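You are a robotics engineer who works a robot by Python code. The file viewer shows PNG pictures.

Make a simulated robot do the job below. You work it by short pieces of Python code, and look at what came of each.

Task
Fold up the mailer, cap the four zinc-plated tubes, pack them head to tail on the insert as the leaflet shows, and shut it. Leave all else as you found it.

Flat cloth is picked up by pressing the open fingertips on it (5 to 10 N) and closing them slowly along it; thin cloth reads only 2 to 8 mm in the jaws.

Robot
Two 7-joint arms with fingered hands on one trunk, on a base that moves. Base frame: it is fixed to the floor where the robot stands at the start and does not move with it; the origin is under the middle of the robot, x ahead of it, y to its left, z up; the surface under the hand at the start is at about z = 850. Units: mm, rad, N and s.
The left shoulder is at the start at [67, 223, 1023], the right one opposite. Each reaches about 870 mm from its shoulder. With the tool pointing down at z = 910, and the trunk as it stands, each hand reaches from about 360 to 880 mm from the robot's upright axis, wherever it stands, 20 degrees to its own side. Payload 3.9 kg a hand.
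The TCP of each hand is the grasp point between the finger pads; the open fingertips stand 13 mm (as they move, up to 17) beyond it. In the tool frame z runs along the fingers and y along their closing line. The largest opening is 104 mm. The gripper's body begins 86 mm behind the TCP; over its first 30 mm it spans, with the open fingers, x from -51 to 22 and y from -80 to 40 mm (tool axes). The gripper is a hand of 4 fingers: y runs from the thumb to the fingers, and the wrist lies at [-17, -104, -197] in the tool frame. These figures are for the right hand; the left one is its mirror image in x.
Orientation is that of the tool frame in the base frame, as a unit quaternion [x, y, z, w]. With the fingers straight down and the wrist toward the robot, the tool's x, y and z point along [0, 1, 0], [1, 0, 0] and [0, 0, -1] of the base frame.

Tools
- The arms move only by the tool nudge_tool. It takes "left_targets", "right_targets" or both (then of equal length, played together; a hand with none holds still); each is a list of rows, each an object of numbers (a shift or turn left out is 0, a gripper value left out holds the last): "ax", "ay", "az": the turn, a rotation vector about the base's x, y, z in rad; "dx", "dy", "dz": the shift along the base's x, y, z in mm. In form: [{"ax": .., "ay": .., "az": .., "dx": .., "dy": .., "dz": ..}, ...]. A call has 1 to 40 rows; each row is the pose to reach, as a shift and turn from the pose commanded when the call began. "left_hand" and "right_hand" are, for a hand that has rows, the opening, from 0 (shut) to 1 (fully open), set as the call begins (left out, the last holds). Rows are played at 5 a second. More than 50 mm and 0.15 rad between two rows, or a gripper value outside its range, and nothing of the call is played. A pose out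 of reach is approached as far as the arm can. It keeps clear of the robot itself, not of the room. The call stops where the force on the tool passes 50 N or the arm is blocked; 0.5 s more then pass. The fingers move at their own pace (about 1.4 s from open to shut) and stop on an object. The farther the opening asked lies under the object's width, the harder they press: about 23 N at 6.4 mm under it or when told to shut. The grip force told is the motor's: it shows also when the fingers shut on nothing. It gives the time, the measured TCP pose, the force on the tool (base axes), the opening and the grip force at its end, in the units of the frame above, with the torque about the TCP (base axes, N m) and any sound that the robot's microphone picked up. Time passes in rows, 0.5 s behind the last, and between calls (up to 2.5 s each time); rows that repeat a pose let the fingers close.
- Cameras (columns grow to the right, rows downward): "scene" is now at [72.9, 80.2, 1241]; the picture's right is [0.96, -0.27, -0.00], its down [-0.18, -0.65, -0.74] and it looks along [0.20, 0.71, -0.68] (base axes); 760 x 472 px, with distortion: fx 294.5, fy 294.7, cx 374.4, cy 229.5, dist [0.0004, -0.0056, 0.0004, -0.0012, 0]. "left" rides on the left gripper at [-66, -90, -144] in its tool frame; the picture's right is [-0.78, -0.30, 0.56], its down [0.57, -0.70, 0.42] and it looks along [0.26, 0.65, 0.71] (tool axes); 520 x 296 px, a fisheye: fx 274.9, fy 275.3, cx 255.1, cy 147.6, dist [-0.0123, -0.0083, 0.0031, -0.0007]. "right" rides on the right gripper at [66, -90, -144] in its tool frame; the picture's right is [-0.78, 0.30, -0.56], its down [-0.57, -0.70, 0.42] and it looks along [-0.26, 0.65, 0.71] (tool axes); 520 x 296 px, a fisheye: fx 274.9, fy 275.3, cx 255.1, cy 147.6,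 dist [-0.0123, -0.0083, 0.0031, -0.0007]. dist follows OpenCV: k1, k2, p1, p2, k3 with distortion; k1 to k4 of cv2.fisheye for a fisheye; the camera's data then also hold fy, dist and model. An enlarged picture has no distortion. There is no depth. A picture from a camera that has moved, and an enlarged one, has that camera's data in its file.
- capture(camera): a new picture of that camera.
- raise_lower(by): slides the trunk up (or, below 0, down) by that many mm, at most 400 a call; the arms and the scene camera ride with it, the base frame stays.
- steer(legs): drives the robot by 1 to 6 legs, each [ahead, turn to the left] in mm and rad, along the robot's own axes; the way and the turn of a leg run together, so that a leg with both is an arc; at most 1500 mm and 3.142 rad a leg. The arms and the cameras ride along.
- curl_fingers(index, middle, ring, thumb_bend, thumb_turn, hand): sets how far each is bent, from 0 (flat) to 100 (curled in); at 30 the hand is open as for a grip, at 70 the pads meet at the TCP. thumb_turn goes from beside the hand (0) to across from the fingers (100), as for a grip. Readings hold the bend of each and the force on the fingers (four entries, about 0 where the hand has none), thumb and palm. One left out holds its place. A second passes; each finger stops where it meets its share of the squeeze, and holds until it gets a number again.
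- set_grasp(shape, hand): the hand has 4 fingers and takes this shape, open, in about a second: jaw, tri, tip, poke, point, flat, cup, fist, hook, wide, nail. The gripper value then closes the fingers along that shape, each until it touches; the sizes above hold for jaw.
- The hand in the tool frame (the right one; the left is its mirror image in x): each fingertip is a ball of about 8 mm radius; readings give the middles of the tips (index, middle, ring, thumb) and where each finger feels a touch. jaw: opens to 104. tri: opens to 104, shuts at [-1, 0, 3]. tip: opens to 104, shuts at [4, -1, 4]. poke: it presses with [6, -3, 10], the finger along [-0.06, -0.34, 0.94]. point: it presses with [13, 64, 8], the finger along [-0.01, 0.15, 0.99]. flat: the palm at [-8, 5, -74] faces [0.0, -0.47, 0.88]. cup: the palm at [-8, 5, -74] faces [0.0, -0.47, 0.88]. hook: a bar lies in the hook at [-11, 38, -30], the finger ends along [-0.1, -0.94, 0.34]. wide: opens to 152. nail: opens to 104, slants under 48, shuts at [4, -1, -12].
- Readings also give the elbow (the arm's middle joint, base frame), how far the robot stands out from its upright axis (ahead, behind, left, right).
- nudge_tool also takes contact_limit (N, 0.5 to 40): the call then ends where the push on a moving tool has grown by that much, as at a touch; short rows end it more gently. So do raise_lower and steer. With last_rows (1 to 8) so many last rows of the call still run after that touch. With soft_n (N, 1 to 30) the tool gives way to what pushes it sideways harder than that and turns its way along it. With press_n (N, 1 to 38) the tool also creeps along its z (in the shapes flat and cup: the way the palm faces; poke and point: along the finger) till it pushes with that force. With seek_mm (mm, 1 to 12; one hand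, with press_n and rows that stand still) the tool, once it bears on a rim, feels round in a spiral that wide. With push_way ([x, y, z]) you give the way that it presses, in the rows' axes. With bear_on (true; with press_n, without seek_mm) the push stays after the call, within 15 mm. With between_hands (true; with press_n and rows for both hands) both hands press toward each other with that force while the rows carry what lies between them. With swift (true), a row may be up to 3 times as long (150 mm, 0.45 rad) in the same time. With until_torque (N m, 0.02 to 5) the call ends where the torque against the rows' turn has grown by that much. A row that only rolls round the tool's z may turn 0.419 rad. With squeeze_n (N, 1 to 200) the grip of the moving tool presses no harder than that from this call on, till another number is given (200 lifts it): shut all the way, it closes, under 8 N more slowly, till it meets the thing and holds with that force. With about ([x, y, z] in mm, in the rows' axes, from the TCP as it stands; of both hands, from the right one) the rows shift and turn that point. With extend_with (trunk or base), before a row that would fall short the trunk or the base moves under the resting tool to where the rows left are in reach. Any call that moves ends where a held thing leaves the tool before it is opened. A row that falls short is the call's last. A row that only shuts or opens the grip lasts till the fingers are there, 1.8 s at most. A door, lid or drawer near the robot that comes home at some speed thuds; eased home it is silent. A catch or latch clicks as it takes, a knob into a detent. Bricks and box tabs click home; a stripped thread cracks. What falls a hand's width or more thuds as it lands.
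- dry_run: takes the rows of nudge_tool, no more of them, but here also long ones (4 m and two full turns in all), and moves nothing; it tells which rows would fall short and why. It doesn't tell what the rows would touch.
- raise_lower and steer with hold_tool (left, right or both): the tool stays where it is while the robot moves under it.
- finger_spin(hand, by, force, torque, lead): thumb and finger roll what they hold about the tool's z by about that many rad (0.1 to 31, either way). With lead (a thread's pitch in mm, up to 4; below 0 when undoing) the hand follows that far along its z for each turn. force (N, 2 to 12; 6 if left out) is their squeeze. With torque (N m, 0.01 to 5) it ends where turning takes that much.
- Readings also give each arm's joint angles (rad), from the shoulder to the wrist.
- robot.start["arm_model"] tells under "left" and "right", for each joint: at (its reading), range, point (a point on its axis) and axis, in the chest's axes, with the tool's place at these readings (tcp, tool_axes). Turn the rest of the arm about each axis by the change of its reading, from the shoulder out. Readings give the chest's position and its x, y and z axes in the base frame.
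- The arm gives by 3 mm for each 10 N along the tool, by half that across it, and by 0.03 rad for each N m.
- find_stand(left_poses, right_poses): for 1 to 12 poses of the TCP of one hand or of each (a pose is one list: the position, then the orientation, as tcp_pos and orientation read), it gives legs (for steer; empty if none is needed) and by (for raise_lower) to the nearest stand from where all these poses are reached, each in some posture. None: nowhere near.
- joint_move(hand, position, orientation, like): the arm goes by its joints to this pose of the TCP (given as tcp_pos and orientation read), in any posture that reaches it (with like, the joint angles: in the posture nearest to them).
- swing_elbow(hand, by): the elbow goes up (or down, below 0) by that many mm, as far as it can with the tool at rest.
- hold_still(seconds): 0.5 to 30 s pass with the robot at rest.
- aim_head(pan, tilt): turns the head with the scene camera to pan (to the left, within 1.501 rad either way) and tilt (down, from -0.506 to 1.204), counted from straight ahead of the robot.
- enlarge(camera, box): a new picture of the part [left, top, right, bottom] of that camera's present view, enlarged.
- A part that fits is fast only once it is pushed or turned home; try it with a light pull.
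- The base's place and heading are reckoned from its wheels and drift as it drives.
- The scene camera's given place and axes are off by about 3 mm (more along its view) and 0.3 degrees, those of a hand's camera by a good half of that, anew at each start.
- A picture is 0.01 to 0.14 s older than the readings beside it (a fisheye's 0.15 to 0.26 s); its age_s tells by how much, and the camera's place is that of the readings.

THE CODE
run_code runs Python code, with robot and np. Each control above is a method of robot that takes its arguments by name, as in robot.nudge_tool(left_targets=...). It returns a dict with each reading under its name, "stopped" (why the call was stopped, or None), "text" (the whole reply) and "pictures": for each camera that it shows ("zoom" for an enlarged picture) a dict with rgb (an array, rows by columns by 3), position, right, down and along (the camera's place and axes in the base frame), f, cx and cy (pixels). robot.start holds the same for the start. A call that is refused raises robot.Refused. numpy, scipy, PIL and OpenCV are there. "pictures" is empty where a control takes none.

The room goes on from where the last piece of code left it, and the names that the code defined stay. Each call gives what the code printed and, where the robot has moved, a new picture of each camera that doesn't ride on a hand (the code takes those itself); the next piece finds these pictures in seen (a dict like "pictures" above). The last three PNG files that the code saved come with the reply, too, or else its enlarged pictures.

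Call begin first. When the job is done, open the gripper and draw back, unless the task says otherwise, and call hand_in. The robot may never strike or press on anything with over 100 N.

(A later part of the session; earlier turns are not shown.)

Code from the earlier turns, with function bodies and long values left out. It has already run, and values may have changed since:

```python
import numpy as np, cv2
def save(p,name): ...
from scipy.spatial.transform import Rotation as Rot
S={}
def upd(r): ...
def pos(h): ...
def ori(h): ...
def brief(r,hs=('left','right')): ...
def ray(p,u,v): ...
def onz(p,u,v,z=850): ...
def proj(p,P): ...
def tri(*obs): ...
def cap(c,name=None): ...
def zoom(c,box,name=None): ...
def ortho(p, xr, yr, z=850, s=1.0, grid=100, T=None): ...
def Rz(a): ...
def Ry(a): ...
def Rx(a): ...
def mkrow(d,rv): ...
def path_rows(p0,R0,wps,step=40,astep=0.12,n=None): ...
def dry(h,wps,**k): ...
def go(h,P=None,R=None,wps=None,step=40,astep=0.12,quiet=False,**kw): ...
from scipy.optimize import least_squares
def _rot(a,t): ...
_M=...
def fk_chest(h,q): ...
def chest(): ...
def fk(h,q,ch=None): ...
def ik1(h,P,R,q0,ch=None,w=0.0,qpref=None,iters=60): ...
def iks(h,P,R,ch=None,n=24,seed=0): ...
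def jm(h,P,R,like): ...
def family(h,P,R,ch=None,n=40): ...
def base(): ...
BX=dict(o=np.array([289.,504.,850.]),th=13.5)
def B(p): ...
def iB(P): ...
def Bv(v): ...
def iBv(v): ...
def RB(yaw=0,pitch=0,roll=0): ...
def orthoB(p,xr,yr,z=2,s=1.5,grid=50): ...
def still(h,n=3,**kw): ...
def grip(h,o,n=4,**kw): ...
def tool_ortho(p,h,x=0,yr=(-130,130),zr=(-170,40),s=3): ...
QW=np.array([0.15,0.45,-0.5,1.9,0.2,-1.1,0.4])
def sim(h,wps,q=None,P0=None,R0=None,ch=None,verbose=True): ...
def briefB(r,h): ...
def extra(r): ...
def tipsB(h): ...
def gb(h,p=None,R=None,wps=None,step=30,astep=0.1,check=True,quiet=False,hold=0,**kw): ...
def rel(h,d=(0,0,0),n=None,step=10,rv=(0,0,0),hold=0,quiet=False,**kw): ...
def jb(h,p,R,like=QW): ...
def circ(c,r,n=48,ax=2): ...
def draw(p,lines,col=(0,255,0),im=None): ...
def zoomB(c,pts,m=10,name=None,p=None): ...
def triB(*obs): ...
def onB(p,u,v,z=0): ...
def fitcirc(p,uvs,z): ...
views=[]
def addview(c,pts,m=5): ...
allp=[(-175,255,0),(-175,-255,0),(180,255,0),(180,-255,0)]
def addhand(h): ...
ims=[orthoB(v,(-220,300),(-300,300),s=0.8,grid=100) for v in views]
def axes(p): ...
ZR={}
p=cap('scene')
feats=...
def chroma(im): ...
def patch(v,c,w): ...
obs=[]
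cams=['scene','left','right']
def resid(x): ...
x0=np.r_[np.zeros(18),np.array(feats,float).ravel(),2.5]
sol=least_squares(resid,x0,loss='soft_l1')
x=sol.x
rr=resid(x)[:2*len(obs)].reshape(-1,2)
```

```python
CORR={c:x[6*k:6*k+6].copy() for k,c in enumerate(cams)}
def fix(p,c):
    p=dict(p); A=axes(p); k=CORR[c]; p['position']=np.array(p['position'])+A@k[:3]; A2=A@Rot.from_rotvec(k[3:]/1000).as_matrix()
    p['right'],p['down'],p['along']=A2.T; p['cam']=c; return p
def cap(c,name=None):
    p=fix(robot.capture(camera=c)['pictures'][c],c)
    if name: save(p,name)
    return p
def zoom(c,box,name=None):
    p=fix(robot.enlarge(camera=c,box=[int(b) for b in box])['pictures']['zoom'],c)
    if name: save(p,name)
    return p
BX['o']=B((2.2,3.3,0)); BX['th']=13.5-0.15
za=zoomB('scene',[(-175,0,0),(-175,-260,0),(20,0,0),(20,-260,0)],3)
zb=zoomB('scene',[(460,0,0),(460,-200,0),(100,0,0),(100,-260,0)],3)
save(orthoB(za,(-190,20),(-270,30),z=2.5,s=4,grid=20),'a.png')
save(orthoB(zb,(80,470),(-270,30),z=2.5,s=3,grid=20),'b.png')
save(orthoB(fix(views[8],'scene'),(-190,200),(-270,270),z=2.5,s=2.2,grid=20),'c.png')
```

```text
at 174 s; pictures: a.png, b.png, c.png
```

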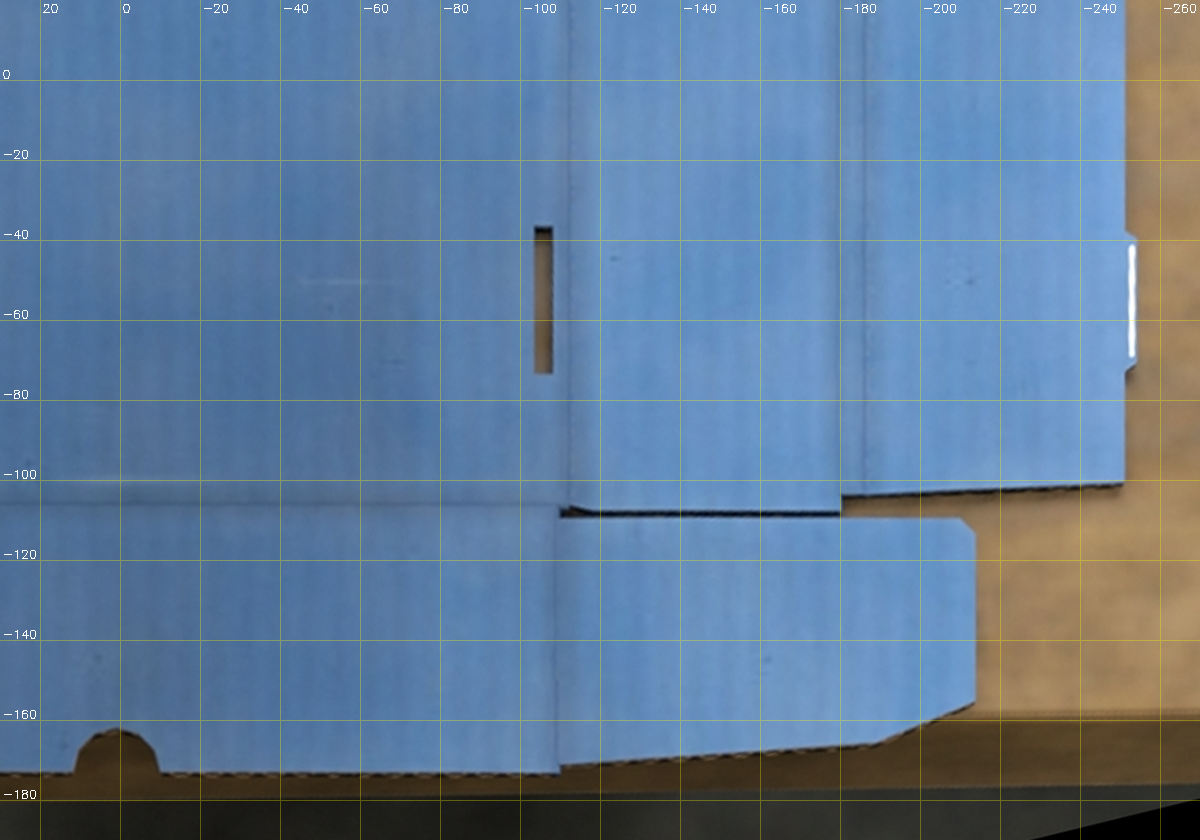

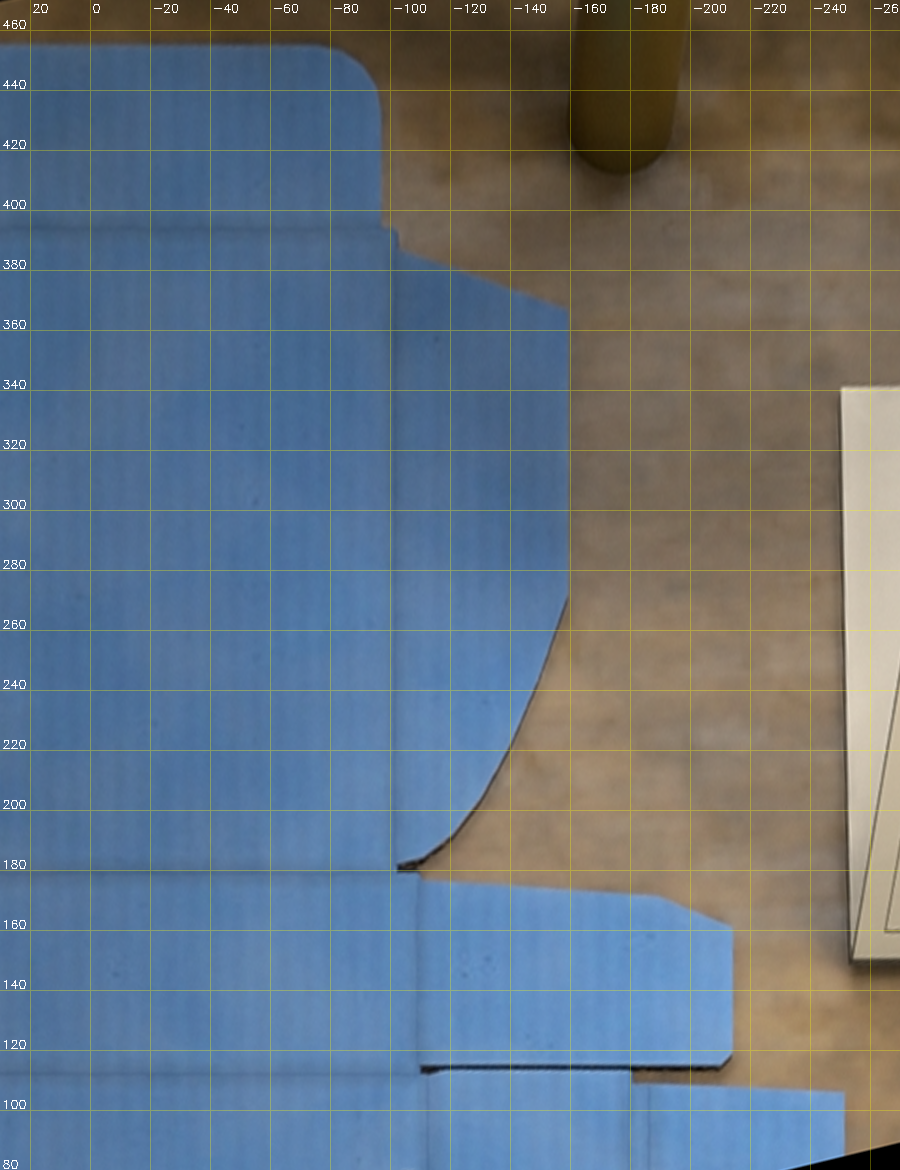

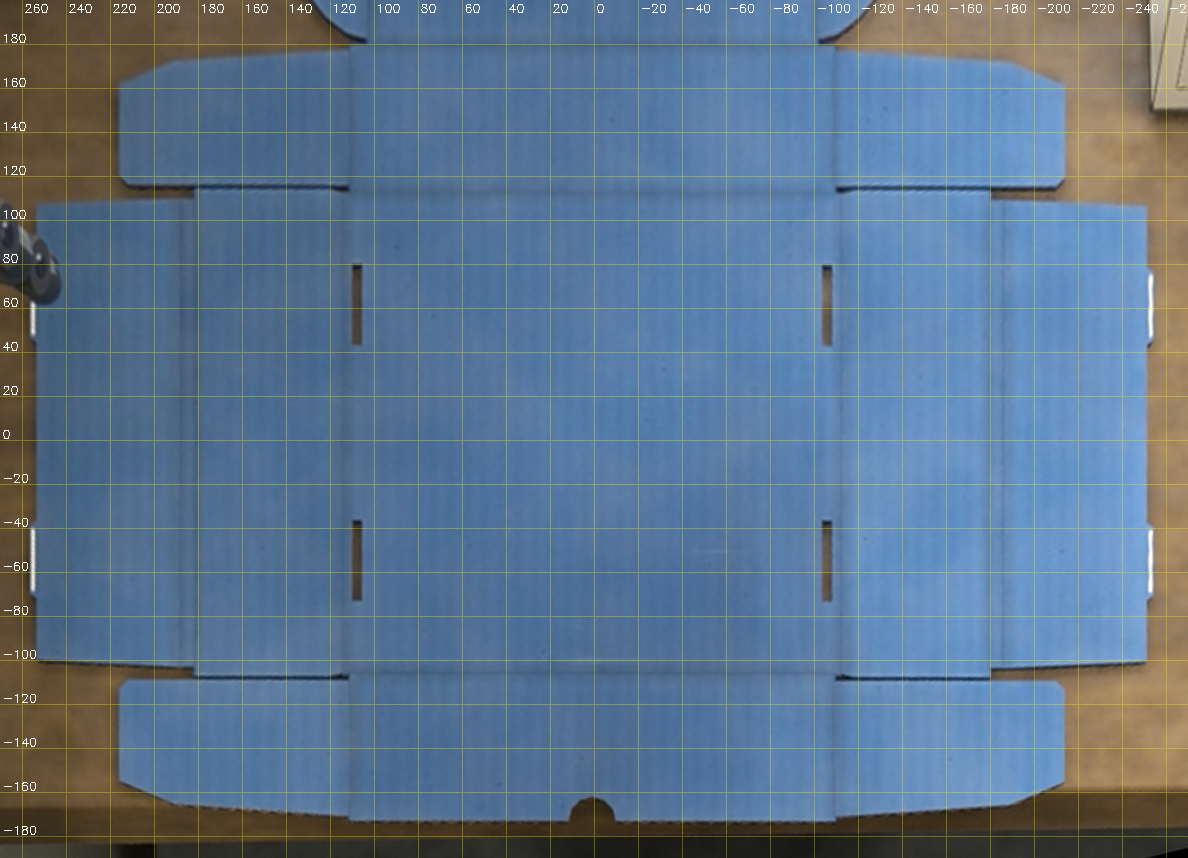

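```python
BX['o']=B((3.5,1.0,0)); TB=dict(o=BX['o'].copy(),th=BX['th'])   # frame B stays fixed to the table from now on
M=dict(x=0,y=0,yaw=0,front=0,back=0,lid=0,tuck=0,eFL=0,eFR=0,eBL=0,eBR=0,sL=0,sR=0,tL=0,tR=0,iL=0,iR=0,dL=0,dR=0)
def hinge(P,pt,ax,a): return np.array(pt)+Rot.from_rotvec(np.radians(a)*np.array(ax,float)).apply(P-np.array(pt))
ZT=2.0
def panels(m):
    out={}
    def f(L): L=np.array(L,float); return np.c_[L,np.full(len(L),ZT)]
    H=dict(front=((-109.5,0,ZT),(0,1,0)),back=((109.5,0,ZT),(0,-1,0)),lid=((176.5,0,ZT),(0,-1,0)),tuck=((390.5,0,ZT),(0,-1,0)))
    for s,n in((1,'L'),(-1,'R')):
        for k,y in(('eF',110),('eB',110),('s',113.3),('t',181),('i',187.3),('d',103.3)): H[k+n]=((0,s*y,ZT),(s,0,0))
    def add(name,L,ch):
        P=f(L)
        for c in ch: P=hinge(P,*H[c],m[c])
        P=Ry(m.get('pitch',0)).apply(P) if m.get('pitch') else P
        out[name]=Rz(m['yaw']).apply(P)+[m['x'],m['y'],0]
    add('floor',[(-109.5,113.3),(109.5,113.3),(109.5,-113.3),(-109.5,-113.3)],[])
    add('front',[(-109.5,110.5),(-176.5,110.5),(-176.5,11),(-166,0),(-176.5,-11),(-176.5,-110.5),(-109.5,-110.5)],['front'])
    add('back',[(109.5,110.5),(176.5,110.5),(176.5,-110.5),(109.5,-110.5)],['back'])
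    add('lid',[(176.5,103.3),(390.5,103.3),(390.5,-103.3),(176.5,-103.3)],['lid','back'])
    add('tuck',[(390.5,98),(435,98),(447,92),(452,78),(452,-78),(447,-92),(435,-98),(390.5,-98)],['tuck','lid','back'])
    for s,n in((1,'L'),(-1,'R')):
        e=np.array([(112.5,110),(174.5,110),(169.5,191),(159.5,215),(116.5,215),(112.5,211)])
        add('eF'+n,e*[-1,s],['eF'+n,'front']); add('eB'+n,e*[1,s],['eB'+n,'back'])
        add('s'+n,np.array([(-111,113.3),(-111,181),(111,181),(111,113.3)])*[1,s],['s'+n])
        add('t'+n,np.array([(-107,181),(-107,187.3),(107,187.3),(107,181)])*[1,s],['t'+n,'s'+n])
        add('i'+n,np.array([(-107,187.3),(-104.5,252),(-75,252),(-73,255.2),(-43,255.2),(-41,252),(41,252),(43,255.2),(73,255.2),(75,252),(104.5,252),(107,187.3)])*[1,s],['i'+n,'t'+n,'s'+n])
        add('d'+n,np.array([(178,103.3),(181,114),(198,131),(235,149),(268,160.5),(363,160.5),(383.5,103.3)])*[1,s],['d'+n,'lid','back'])
        for sx in(1,-1): add('slot'+n+str(sx),np.array([(40,104.6),(76.5,104.6),(76.5,109.3),(40,109.3)])*[sx,s],[])
    return out
def over(p,m=None,name=None,only=None):
    im=draw(p,[np.vstack([P,P[:1]]) for k,P in panels(m or M).items() if only is None or k in only],(255,255,0))
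    if name: save(im,name)
    return im
over(fix(views[8],'scene'),name='a.png')
def tcp_for(pt_tool,target,R): return np.array(target,float)-iBv(R.apply(np.array(pt_tool,float)))
def chz(z): c,C=chest(); c=c.copy(); c[2]=850+z; return c,C
def test(h,p,R,zs=(570,500,430,360),like=QW):
    for z in zs:
        q,e=ik1(h,B(p),R,like,ch=chz(z),qpref=np.array(like)); rg=_M[h]['rg']; m=np.minimum(q-rg[:,0],rg[:,1]-q)
        pts=iB(fk(h,q,chz(z))[2]); print(h,z,'err',round(e,3),'margin',round(m.min(),2),m.argmin()+1,q.round(2),'elbow',pts[3].round(),'wrist',pts[5].round())
Rf=RB(15,-30,0); FT=(-10.6,99.1,-11.5)
test('right',tcp_for(FT,(-172,-45,-12),Rf),Rf); test('right',tcp_for(FT,(-85,-45,50),Rf),Rf)
test('left',(20,30,12),RB(-25,0,0))
```

```text
right 570 err 0.0 margin 0.06 2 [-0.44 -0.34 -0.32  1.15  0.16  0.34 -0.56] elbow [-643. -198.  311.] wrist [-430. -120.   46.]
right 500 err 0.022 margin 0.02 2 [-0.67 -0.38 -0.41  1.48 -0.01  0.16 -0.53] elbow [-691. -181.  269.] wrist [-432. -124.   45.]
right 430 err 0.073 margin 0.02 2 [-0.86 -0.38 -0.54  1.73 -0.23  0.02 -0.4 ] elbow [-727. -173.  227.] wrist [-439. -129.   40.]
right 360 err 0.0 margin 0.63 4 [-0.17  0.53 -1.09  1.88 -1.15 -0.88  1.55] elbow [-580. -424.   99.] wrist [-430. -121.   46.]
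right 570 err 0.127 margin 0.02 2 [-0.36 -0.38 -0.21  1.32  0.06  0.08 -0.57] elbow [-621. -189.  309.] wrist [-347. -146.   99.]
right 500 err 0.181 margin 0.02 2 [-0.52 -0.38 -0.32  1.54 -0.42 -0.04 -0.16] elbow [-658. -186.  252.] wrist [-354. -150.   93.]
right 430 err 0.0 margin 0.75 2 [-0.13  0.35 -0.86  1.72 -1.05 -0.67  1.39] elbow [-567. -377.  151.] wrist [-343. -121.  108.]
right 360 err 0.0 margin 0.57 4 [-0.22  0.25 -0.8   1.94 -0.87 -0.73  1.  ] elbow [-595. -352.   77.] wrist [-343. -121.  108.]
left 570 err 0.0 margin 0.46 2 [ 0.75  0.06 -0.71  0.58  0.63 -0.51 -0.05] elbow [-375.  138.  370.] wrist [-68.  89. 209.]
left 500 err 0.0 margin 0.58 2 [ 0.63  0.18 -0.64  1.01  0.48 -0.78  0.07] elbow [-398.  179.  282.] wrist [-68.  89. 209.]
left 430 err 0.0 margin 0.65 2 [ 0.62  0.25 -0.6   1.25  0.47 -0.98  0.12] elbow [-400.  198.  214.] wrist [-68.  89. 209.]
left 360 err 0.0 margin 0.69 2 [ 0.65  0.29 -0.55  1.41  0.5  -1.15  0.15] elbow [-392.  209.  153.] wrist [-68.  89. 209.]
at 174 s; pictures: a.png
```

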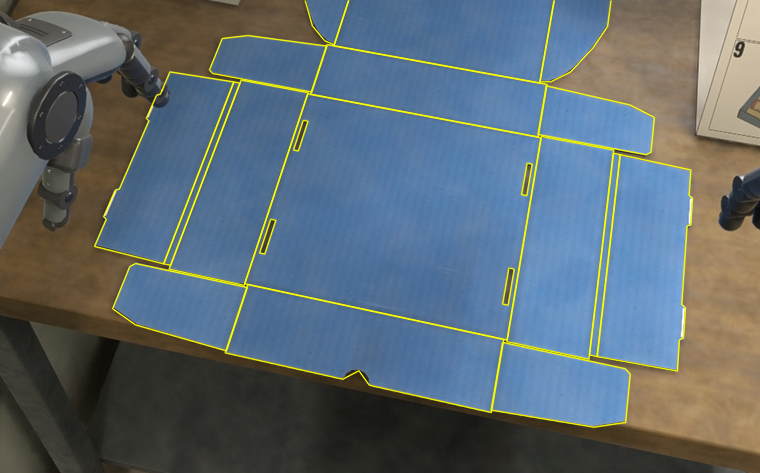

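```python
gb('left',(20,35,70),RB(-25,0,0),left_hand=0.0,squeeze_n=5)
gb('right',(-150,-160,90),RB(17,-10,0))
r=upd(robot.raise_lower(by=-160,hold_tool='both')); briefB(r,'left'); briefB(r,'right'); print(S['chest position'])
r=upd(robot.set_grasp(shape='flat',hand='right')); print(S['right_fingertips'])
Rf=RB(17,-30,0); FT=S['right_fingertips'][1]
sim('right',[(B(tcp_for(FT,(-200,-50,40),Rf)),Rf),(B(tcp_for(FT,(-200,-50,-14),Rf)),Rf)])
sim('right',[(B(tcp_for(FT,(-200,-50,40),Rf)),Rf),(B(tcp_for(FT,(-85,-50,50),Rf)),Rf)])
```

```text
left t=176.6 stop=None B=[16.3 35.7 74. ] F=[-0.6  0.4 -0.1] T=[ 0.01 -0.01 -0.01] open=39.2 grip=0.1 ff=[0.0, 0.0, 0.0, 0.0, 0.1, 0.1]
   elbowB=[-400.  183.  351.] j=[ 0.62  0.2  -0.67  1.01  0.49 -0.74  0.09]
right t=178.6 stop=None B=[-153.8 -156.    88.4] F=[ 0.1 -0.5 -0.2] T=[-0.01 -0.02  0.  ] open=85.1 grip=0.1 ff=[0.0, 0.1, 0.0, 0.0, 0.0, 0.1]
   elbowB=[-561. -404.  299.] j=[-0.14  0.44 -0.67  1.84 -0.25 -0.77  0.71]
left t=181.6 stop=None B=[16.3 35.9 74.2] F=[ 0.5 -0.1  0.4] T=[ 0.02  0.01 -0.01] open=0.0 grip=5.3 ff=[0.1, 0.0, 0.0, 0.0, 0.0, 0.1]
   elbowB=[-393.  222.  211.] j=[ 0.65  0.33 -0.57  1.45  0.52 -1.15  0.18]
right t=181.6 stop=None B=[-151.9 -157.1   89.3] F=[-0.1 -0.4 -0.5] T=[0.   0.02 0.  ] open=85.1 grip=0.0 ff=[0.0, 0.0, 0.1, 0.1, 0.0, 0.1]
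   elbowB=[-524. -432.  156.] j=[-0.03  0.53 -0.61  2.28 -0.04 -1.23  0.62]
[-315.1, 280.2, 1263.5]
[[16.1, 92.2, -19.8], [-11.4, 100.2, -12.9], [-37.8, 90.6, -18.7], [49.3, 51.2, -45.5]]
  sim: margin (0.24, 4) err 0.0 q [-0.47  0.33 -0.8   1.7  -1.61 -0.5   1.74] elbowB [-670. -375.  156.]
  sim: margin (0.24, 4) err 0.0 q [-0.27  0.21 -0.72  1.77 -0.99 -0.52  1.11] elbowB [-611. -344.  132.]
at 182 s; pictures: scene
```

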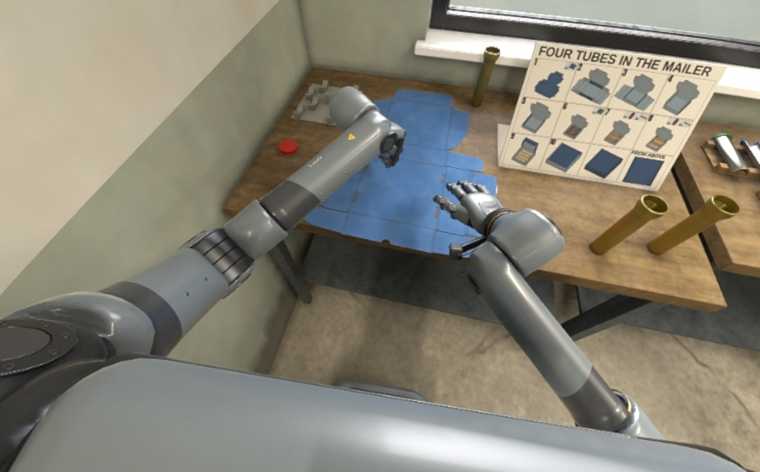

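```python
def settle(h,p,R=None,tol=0.8,n=2):
    for i in range(n):
        e=B(p)-pos(h); rv=np.zeros(3) if R is None else (R*ori(h).inv()).as_rotvec()
        if np.linalg.norm(e)<tol and np.linalg.norm(rv)<0.01: break
        upd(robot.nudge_tool(**{h+'_targets':[mkrow(e,rv)]*2}))
    print(h,'settled',iB(pos(h)).round(1))
def gt(h,pt_tool,target,R,exact=True,**kw):
    p=tcp_for(pt_tool,target,R); r=gb(h,p,R,quiet=True,**kw)
    if exact and not r['stopped']: settle(h,p,R)
    briefB(S,h); return r
gb('left',(20,35,22),RB(-25,0,0),step=15,quiet=True)
r=rel('left',(0,0,-15),step=1.5,contact_limit=3); print(tipsB('left'))
r=still('left',5,press_n=10,bear_on=True); briefB(r,'left'); print(tipsB('left'))
gt('right',FT,(-205,-50,40),Rf)
gt('right',FT,(-205,-50,-16),Rf,step=15)
gt('right',FT,(-176,-50,-16),Rf,step=5,contact_limit=3)
print(tipsB('right'))
cap('right','a.png');
```

```text
left t=185.6 stop=stopped in row 7 (left hand): the force on the tool changed by as much as was asked; the commanded pose now lies on the row's line, as far along as the tool got B=[20.  34.7 15.7] F=[ 0.2 -0.1  0. ] T=[-0.01 -0.01 -0.02] open=0.0 grip=4.9 ff=[0.1, 0.1, 0.0, 0.0, 0.0, 0.0]
   elbowB=[-398.  211.  207.] j=[ 0.64  0.29 -0.61  1.3   0.52 -1.02  0.14]
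  >> stopped in row 7 (left hand): the force on the tool changed by as much as was asked; the commanded pose now lies on the row's line, as far along as the tool got
[[21.369 26.648 11.989]
 [26.796 44.11  11.691]
 [36.74  59.867 15.579]
 [14.283 37.107 14.818]]
left t=186.7 stop=None B=[20.  34.6 15.5] F=[-0.3  0.7 10.5] T=[-0.01  0.1  -0.02] open=0.0 grip=5.2 ff=[0.0, 0.1, 0.0, 0.0, 12.0, 0.1]
   elbowB=[-398.  208.  201.] j=[ 0.64  0.29 -0.61  1.3   0.52 -1.01  0.14]
[[21.373 26.552 11.796]
 [26.778 44.021 11.52 ]
 [36.685 59.791 15.452]
 [14.261 37.002 14.592]]
right settled [-285.3  -62.4  -23.4]
right t=190.4 stop=None B=[-285.3  -62.4  -23.4] F=[ 0.5 -1.2  0.7] T=[0.01 0.02 0.02] open=96.1 grip=0.0 ff=[0.0, 0.0, 0.0, 0.0, 0.0, 0.1]
   elbowB=[-694. -371.  166.] j=[-0.56  0.32 -0.82  1.9  -1.44 -0.51  1.45]
right settled [-284.9  -63.6  -76.8]
right t=193.0 stop=None B=[-284.9  -63.6  -76.8] F=[-0.5  0.2  0.4] T=[0.01 0.01 0.  ] open=96.1 grip=0.1 ff=[0.0, 0.1, 0.1, 0.1, 0.0, 0.0]
   elbowB=[-672. -381.  158.] j=[-0.47  0.34 -0.82  1.7  -1.6  -0.52  1.74]
  >> stopped in row 6 (right hand): the force on the tool changed by as much as was asked; the commanded pose now lies on the row's line, as far along as the tool got
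right t=195.1 stop=stopped in row 6 (right hand): the force on the tool changed by as much as was asked; the commanded pose now lies on the row's line, as far along as the tool got B=[-254.3  -62.4  -77.7] F=[-0.8 -0.9 -0.2] T=[0.02 0.01 0.03] open=96.1 grip=0.0 ff=[0.0, 1.0, 0.1, 0.0, 0.0, 0.0]
   elbowB=[-654. -372.  147.] j=[-0.42  0.3  -0.78  1.67 -1.54 -0.48  1.69]
[[-192.699  -26.11    -9.199]
 [-172.935  -49.326   -8.723]
 [-173.277  -78.097   -8.661]
 [-242.58   -15.605   -8.819]]
at 195 s; pictures: scene, a.png
```

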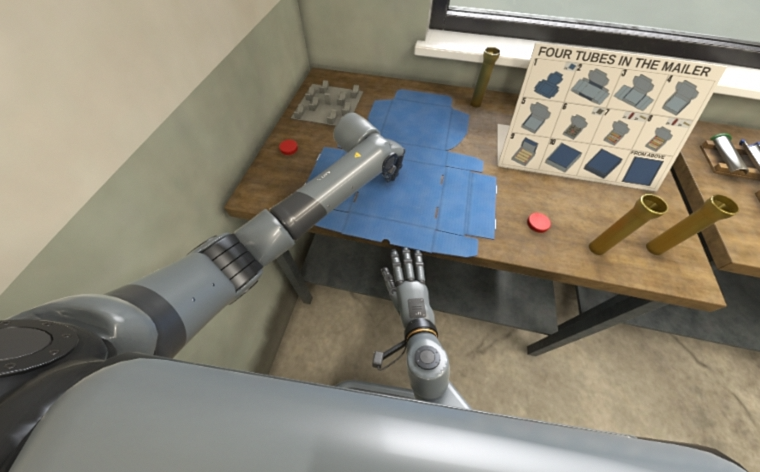

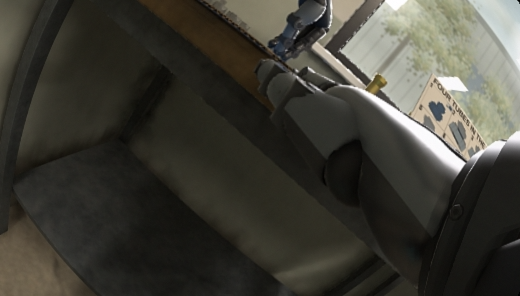

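```python
print([ (k,v) for k,v in S.items() if 'touch' in k or 'feel' in k]); print(S['right_fingertips'])
FT=S['right_fingertips'][1]
def tipwps(pt_tool,pts,R): return [(tcp_for(pt_tool,p,R),R) for p in pts]
def arcF(r,ph,y): return (-109.5-r*np.cos(np.radians(ph)),y,2+r*np.sin(np.radians(ph)))
r=gb('right',wps=tipwps(FT,[(-173,-49,-3),(-173,-49,3),arcF(63,8,-49),arcF(60,15,-49)],Rf),step=5,hold=3); print(tipsB('right')); print(r['text'])
r=gb('right',wps=tipwps(FT,[arcF(57,22,-49),arcF(55,30,-49),arcF(54,40,-49)],Rf),step=5,hold=3); print(tipsB('right')); briefB(r,'left')
zs=zoomB('scene',[(-180,230,0),(-180,-230,0),(120,230,0),(120,-230,0)],3); M['front']=50; over(zs,name='a.png');
```

```text
[('right_touch', [None, [-13.5, 111.7, -22.9], None, None]), ('left_touch', [None, None, None, [-2.9, -6.9, 8.8]])]
[[16.5, 94.4, -24.9], [-11.5, 105.1, -19.3], [-38.9, 97.5, -23.7], [41.2, 55.9, -47.4]]
right t=197.7 stop=None B=[-252.3  -61.5  -52.7] F=[-2.5 -0.6 -3.9] T=[ 0.08  0.19 -0.04] open=96.1 grip=0.1 ff=[0.0, 3.5, 1.3, 0.0, 0.1, 0.1]
   elbowB=[-663. -365.  151.] j=[-0.45  0.29 -0.78  1.75 -1.45 -0.48  1.55]
[[-191.038  -25.671   16.364]
 [-170.79   -48.417   14.386]
 [-172.481  -77.711   15.167]
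 [-240.921  -15.17    16.526]]
time_s: 197.7
left_tcp_pos: [306.2, 546.5, 866.4]
left_orientation: [0.778, 0.628, 0.001, 0.003]
left_ft_force: [1.3, 0.1, 10.9]
left_mean force: [0.63, 0.3, 10.66]
left_still pressing with: 10
left_torque: [-0.03, 0.05, 0.0]
left_opening: 0.0
left_grasp_force: 4.6
left_shape: jaw
left_bend: [71.0, 71.0, 71.0, 71.0, 100.0]
left_finger forces: [0.0, 0.0, 0.0, 0.0, 11.5, 0.0]
left_fingertips: [[-6.7, 4.7, 3.7], [11.4, 2.1, 4.0], [29.9, 4.3, 0.1], [-0.3, -6.2, 0.9]]
left_touch: [-, -, -, [-2.9, -5.8, 8.7]]
left_joint angles: [0.637, 0.291, -0.613, 1.299, 0.518, -1.007, 0.138]
left_elbow: [-139.5, 618.7, 1052.1]
right_tcp_pos: [62.3, 391.4, 797.3]
right_orientation: [0.48, 0.838, 0.227, 0.128]
right_ft_force: [-2.3, -1.2, -3.9]
right_mean force: [-1.61, -1.31, -3.76]
right_torque: [0.03, 0.2, -0.04]
right_opening: 96.1
right_grasp_force: 0.1
right_shape: flat
right_bend: [0.0, 0.0, 1.0, 70.0, 0.0]
right_finger forces: [0.0, 3.5, 1.3, 0.0, 0.1, 0.1]
right_fingertips: [[16.5, 94.4, -24.9], [-11.2, 104.4, -16.9], [-38.7, 96.0, -22.8], [41.2, 55.9, -47.4]]
right_touch: [-, [-15.2, 109.9, -22.7], [-43.7, 101.0, -28.6], -]
right_joint angles: [-0.452, 0.288, -0.775, 1.751, -1.452, -0.476, 1.548]
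right_elbow: [-267.7, 1.1, 1001.3]
right joints allow a turn about the tool's z of: [0.698, -2.618]
trunk travel left (down, up): [-716.0, 224.0]
robot x, y, heading: [-311.9, 278.2, 0.327]
stands out: [730.0, 241.0, 346.0, 350.0]
chest position: [-314.6, 280.2, 1263.4]
chest axes: [[0.947, 0.3214, 0.0011], [-0.3214, 0.947, 0.0002], [-0.001, -0.0006, 1.0]]
head pan, tilt: [0.15, 1.002]
right t=200.3 stop=None B=[-232.5  -61.1  -31.6] F=[-3.8 -1.4 -3.7] T=[ 0.05  0.07 -0.09] open=96.1 grip=0.0 ff=[0.0, 5.7, 0.1, 0.1, 0.0, 0.0]
   elbowB=[-656. -357.  142.] j=[-0.44  0.26 -0.77  1.8  -1.28 -0.48  1.35]
[[-170.732  -25.082   36.886]
 [-150.396  -48.258   38.217]
 [-151.996  -76.338   32.615]
 [-220.589  -14.468   37.359]]
left t=200.3 stop=None B=[22.4 32.4 19.1] F=[ 2.  -0.8 11.1] T=[-0.08  0.06 -0.02] open=0.0 grip=4.9 ff=[7.6, 0.0, 0.0, 0.0, 12.2, 0.0]
   elbowB=[-395.  211.  205.] j=[ 0.64  0.29 -0.61  1.3   0.52 -1.01  0.14]
at 200 s; pictures: scene, a.png
```

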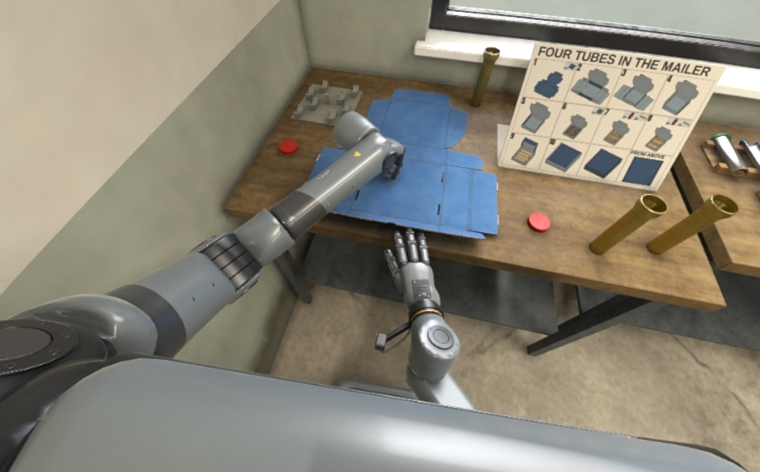

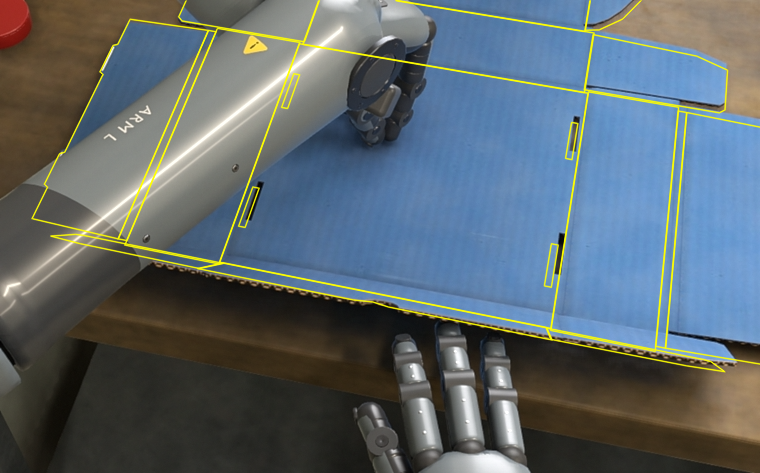

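```python
r=still('left',8,press_n=20,bear_on=True); briefB(r,'left'); briefB(r,'right'); print(tipsB('left'))
zs=zoomB('scene',[(-180,230,0),(-180,-230,0),(120,230,0),(120,-230,0)],3); M['front']=50; over(zs,name='a.png');
```

```text
left t=202.4 stop=None B=[23.6 31.6 15.2] F=[-0.6  1.4 20.4] T=[-0.08  0.15  0.03] open=0.0 grip=5.1 ff=[11.0, 0.0, 0.0, 0.0, 18.0, 0.1]
   elbowB=[-395.  210.  203.] j=[ 0.64  0.29 -0.61  1.28  0.52 -0.99  0.13]
right t=202.4 stop=None B=[-233.   -60.   -31.8] F=[-0.7 -0.8 -5.9] T=[-0.06  0.39 -0.02] open=96.1 grip=0.1 ff=[0.0, 6.1, 0.1, 0.0, 0.1, 0.0]
   elbowB=[-658. -357.  147.] j=[-0.44  0.25 -0.77  1.8  -1.26 -0.49  1.32]
[[23.966 23.894 11.653]
 [30.412 40.979 11.206]
 [40.288 56.777 15.101]
 [18.506 33.68  13.837]]
at 202 s; pictures: scene, a.png
```

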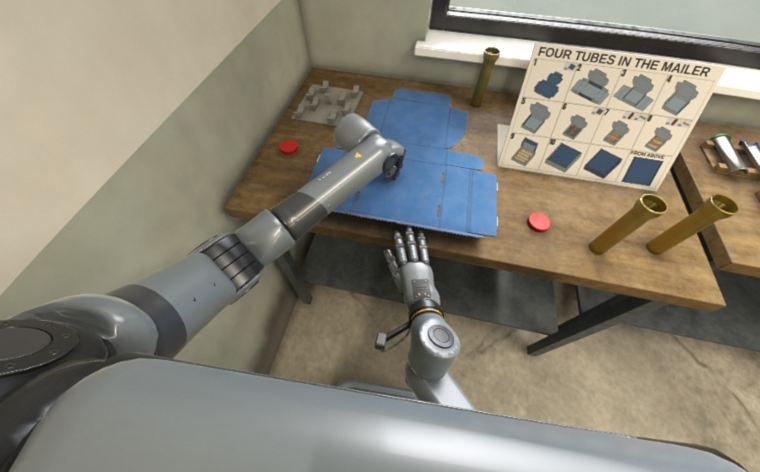

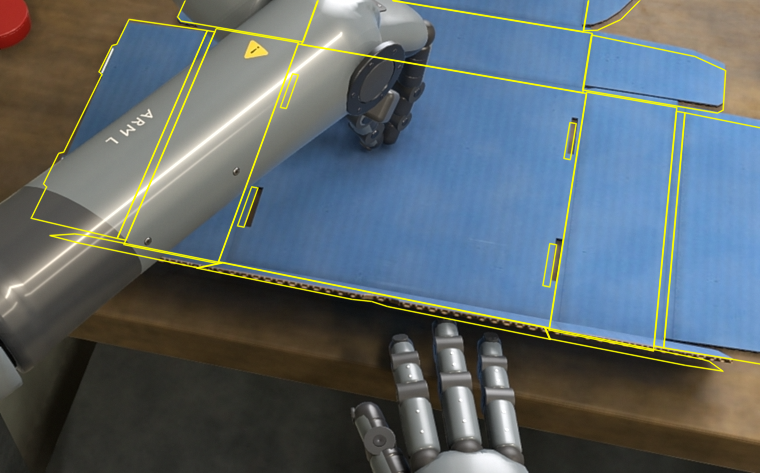

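```python
def arcF(r,ph,y,x0=-106): return (x0-r*np.cos(np.radians(ph)),y,2+r*np.sin(np.radians(ph)))
for phs in ([50,60,70,80],[90,100,110]):
    r=gb('right',wps=tipwps(FT,[arcF(55,a,-49) for a in phs],Rf),step=5,hold=3); print(tipsB('right')[1],S['right_touch']); briefB(r,'left')
zs=zoomB('scene',[(-180,230,0),(-180,-230,0),(120,230,0),(120,-230,0)],3); M.update(front=120,x=3,y=-3,yaw=1); over(zs,name='a.png');
```

```text
right t=205.0 stop=None B=[-195.7  -62.4   -8.7] F=[-2.8 -0.3  0.2] T=[-0.03 -0.24  0.02] open=96.1 grip=0.1 ff=[0.1, 3.1, 0.1, 0.1, 0.0, 0.0]
   elbowB=[-635. -350.  139.] j=[-0.35  0.23 -0.74  1.81 -1.14 -0.51  1.21]
[-115.991  -49.039   66.218] [None, [-13.0, 112.9, -19.6], None, None]
left t=205.0 stop=None B=[23.7 31.2 15.2] F=[ 3.3 -0.5 19.4] T=[-0.15  0.03  0.  ] open=0.0 grip=4.6 ff=[14.7, 0.0, 0.0, 0.0, 13.5, 0.0]
   elbowB=[-395.  205.  203.] j=[ 0.64  0.29 -0.61  1.29  0.52 -0.99  0.13]
right t=207.3 stop=None B=[-168.4  -60.3  -12.3] F=[-1.6  0.1  4.3] T=[ 0.1  -0.5   0.04] open=96.1 grip=0.1 ff=[0.0, 4.9, 0.0, 0.0, 0.0, 0.0]
   elbowB=[-609. -347.  132.] j=[-0.27  0.22 -0.72  1.76 -1.03 -0.51  1.15]
[-87.672 -46.44   60.21 ] [None, [-14.2, 114.3, -17.4], None, None]
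left t=207.3 stop=None B=[23.6 31.3 15.2] F=[ 3.  -0.2 18.7] T=[-0.18  0.    0.02] open=0.0 grip=5.2 ff=[15.4, 0.1, 0.0, 0.0, 12.5, 0.0]
   elbowB=[-395.  205.  203.] j=[ 0.64  0.29 -0.61  1.29  0.52 -0.99  0.13]
at 207 s; pictures: scene, a.png
```

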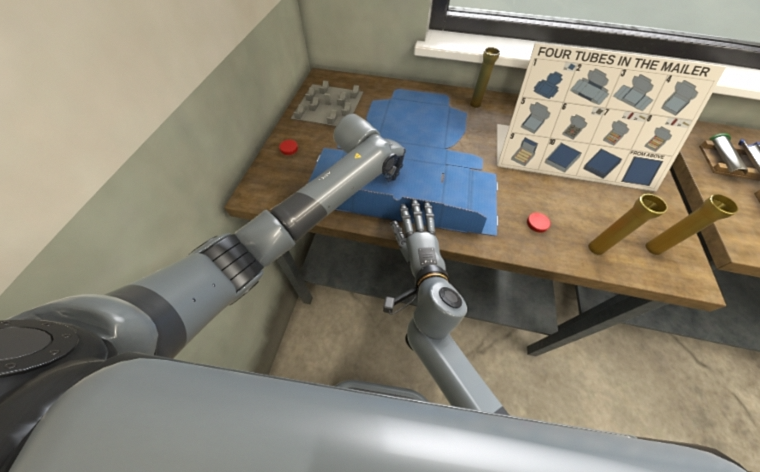

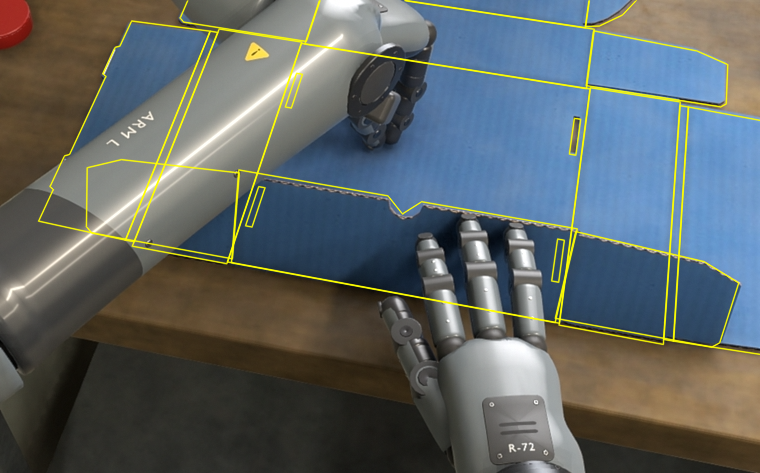

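```python
rel('right',(-70,0,0),step=8,hold=3)
print(tipsB('right')[1],S['right_fingertips'])
zs=zoomB('scene',[(-180,230,0),(-180,-230,0),(120,230,0),(120,-230,0)],3); M.update(front=80); over(zs,name='a.png');
```

```text
right t=210.5 stop=None B=[-238.2  -62.1  -18.9] F=[ 0.8  0.1 -0.2] T=[ 0.03  0.01 -0.01] open=96.1 grip=0.0 ff=[0.0, 0.1, 0.0, 0.1, 0.1, 0.0]
   elbowB=[-667. -357.  151.] j=[-0.46  0.25 -0.78  1.85 -1.23 -0.5   1.26]
[-156.48   -48.186   49.079] [[16.5, 94.4, -24.9], [-10.6, 105.0, -18.9], [-38.8, 96.8, -24.0], [41.2, 55.9, -47.4]]
at 211 s; pictures: scene, a.png
```

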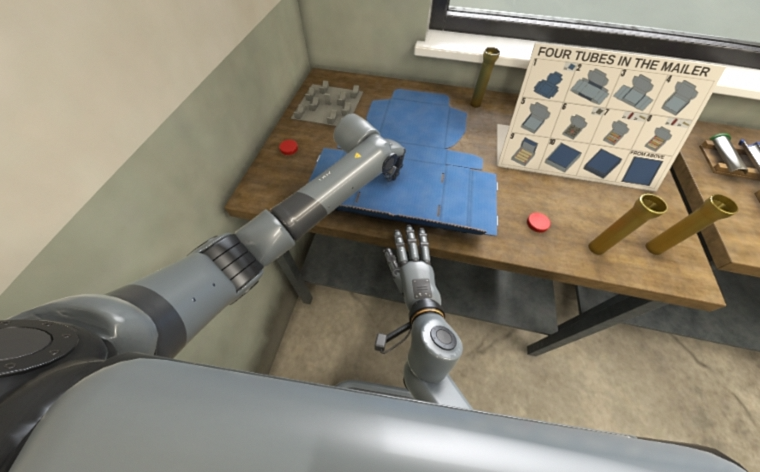

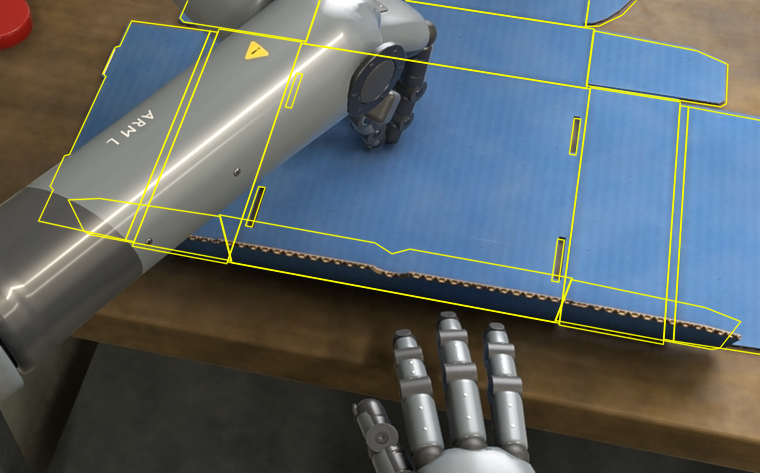

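```python
def fitM(obs,keys,m=None,show=True):
    m=m or M
    def res(x):
        mm=dict(m); mm.update(zip(keys,x)); P=panels(mm)
        return np.concatenate([proj(p,B(P[k][i]))[0]-[u,v] for p,k,i,u,v in obs])
    s=least_squares(res,[m.get(k,0) for k in keys]); m.update({k:round(float(v),1) for k,v in zip(keys,s.x)})
    if show: print({k:m[k] for k in keys},'res',s.fun.round(1))
fitM([(zs,'front',3,391,275)],['front'])
Rf2=RB(17,-15,0)
gb('right',wps=tipwps(FT,[arcF(50,55,-49),arcF(50,70,-49),arcF(50,85,-49),arcF(50,100,-49)],Rf)+tipwps(FT,[arcF(52,112,-49),arcF(54,125,-49),arcF(55,138,-49)],Rf2),step=8,hold=3); print(tipsB('right')[1],S['right_touch'])
z1=zoomB('scene',[(-180,230,0),(-180,-230,0),(120,230,0),(120,-230,0)],3); M.update(front=148); over(z1,name='a.png');
gb('right',wps=tipwps(FT,[arcF(56,125,-49),arcF(56,110,-49),arcF(56,90,-49),arcF(56,70,-49),(-165,-49,50)],Rf2),step=8,hold=3)
zs=zoomB('scene',[(-180,230,0),(-180,-230,0),(120,230,0),(120,-230,0)],3); M.update(front=90); over(zs,name='b.png');
```

```text
{'front': 65.7} res [-3.9 -0.8]
right t=214.8 stop=None B=[-161.3  -66.9   -3.7] F=[-7.4 -0.6  4.1] T=[ 0.08 -0.63  0.09] open=96.1 grip=0.1 ff=[0.0, 6.9, 0.2, 0.0, 0.1, 0.0]
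   elbowB=[-560. -358.  128.] j=[-0.12  0.26 -0.78  1.9  -0.49 -0.88  0.78]
[-65.374 -49.485  47.17 ] [None, [-12.1, 108.0, -15.8], None, None]
right t=218.7 stop=None B=[-259.4  -66.6   -0.8] F=[ 0.5 -0.7  0. ] T=[ 0.01 -0.    0.03] open=96.1 grip=0.1 ff=[0.1, 0.1, 0.0, 0.1, 0.0, 0.0]
   elbowB=[-636. -369.  142.] j=[-0.34  0.31 -0.91  2.08 -0.67 -0.95  0.83]
at 219 s; pictures: scene, a.png, b.png
```

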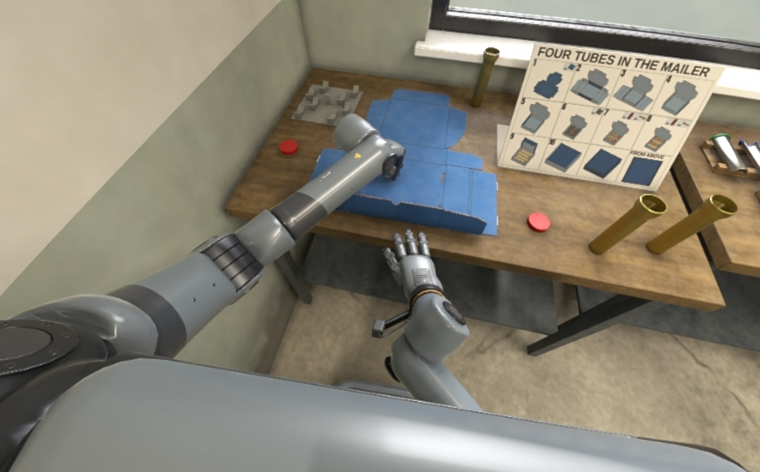

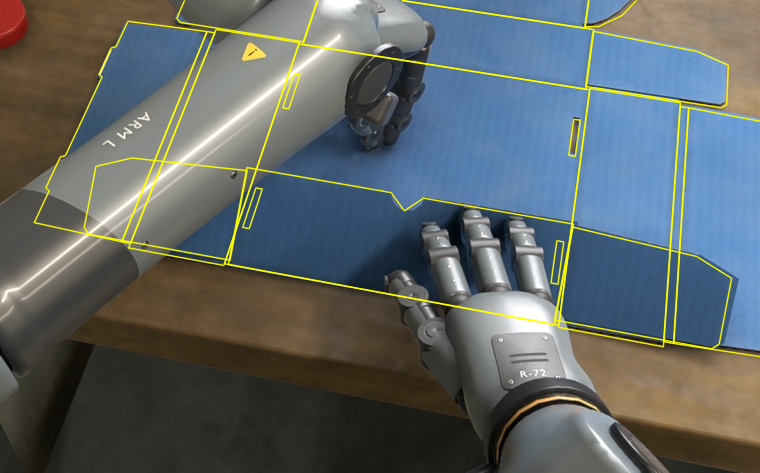

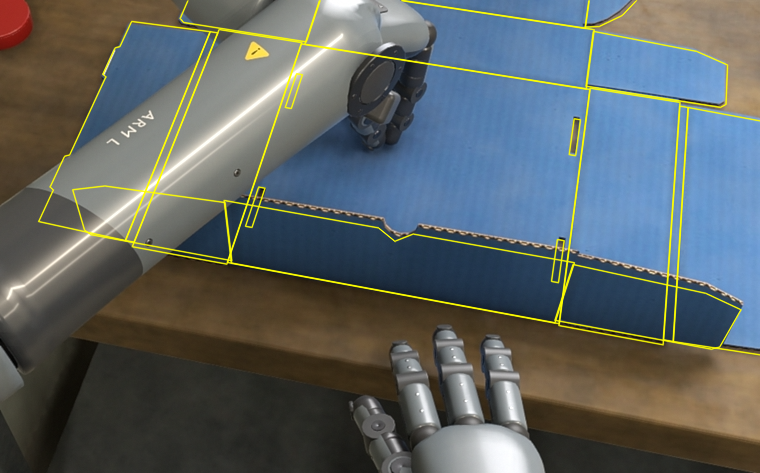

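```python
fitM([(zs,'front',3,399,234),(zs,'eFR',3,743,303)],['front'])
rel('left',(0,0,120),step=15)
ps=cap('scene')
print('leaf top R',iB((728.184,-81.44,1111.131)),'front R',iB((581.787,-109.822,850)),'back R',iB((764.957,-67.569,850)),'table corner',iB((963.082,-87.787,850)))
for n,uv in dict(cornerBL=(311,68),cornerFL=(224,210),leafFL=(499,165),leafFR=(655,191),tableFR=(727,305)).items(): print(n,onB(ps,*uv))
z1=zoom('scene',(480,20,740,200),'a.png'); z2=zoom('scene',(560,170,750,290),'b.png'); z3=zoom('scene',(200,50,400,230),'c.png')
```

```text
{'front': 96.0} res [-2.9 -0.3 -2.5 -0.4]
left t=220.8 stop=None B=[ 21.   35.  121.9] F=[0.1 1.  0.3] T=[ 0.01 -0.    0.02] open=0.0 grip=5.2 ff=[0.1, 0.1, 0.1, 0.0, 0.0, 0.1]
   elbowB=[-376.  222.  227.] j=[ 0.72  0.34 -0.53  1.49  0.57 -1.26  0.18]
leaf top R [ 286.447 -675.333  261.131] front R [ 137.453 -669.145    0.   ] back R [ 325.43  -670.328    0.   ] table corner [ 513.532 -735.746    0.   ]
cornerBL [508.902 444.048   0.   ]
cornerFL [-177.738  425.496    0.   ]
leafFL [ 155.042 -260.16     0.   ]
leafFR [ 157.603 -673.857    0.   ]
tableFR [-149.763 -745.561    0.   ]
at 221 s; pictures: scene, a.png, b.png, c.png
```

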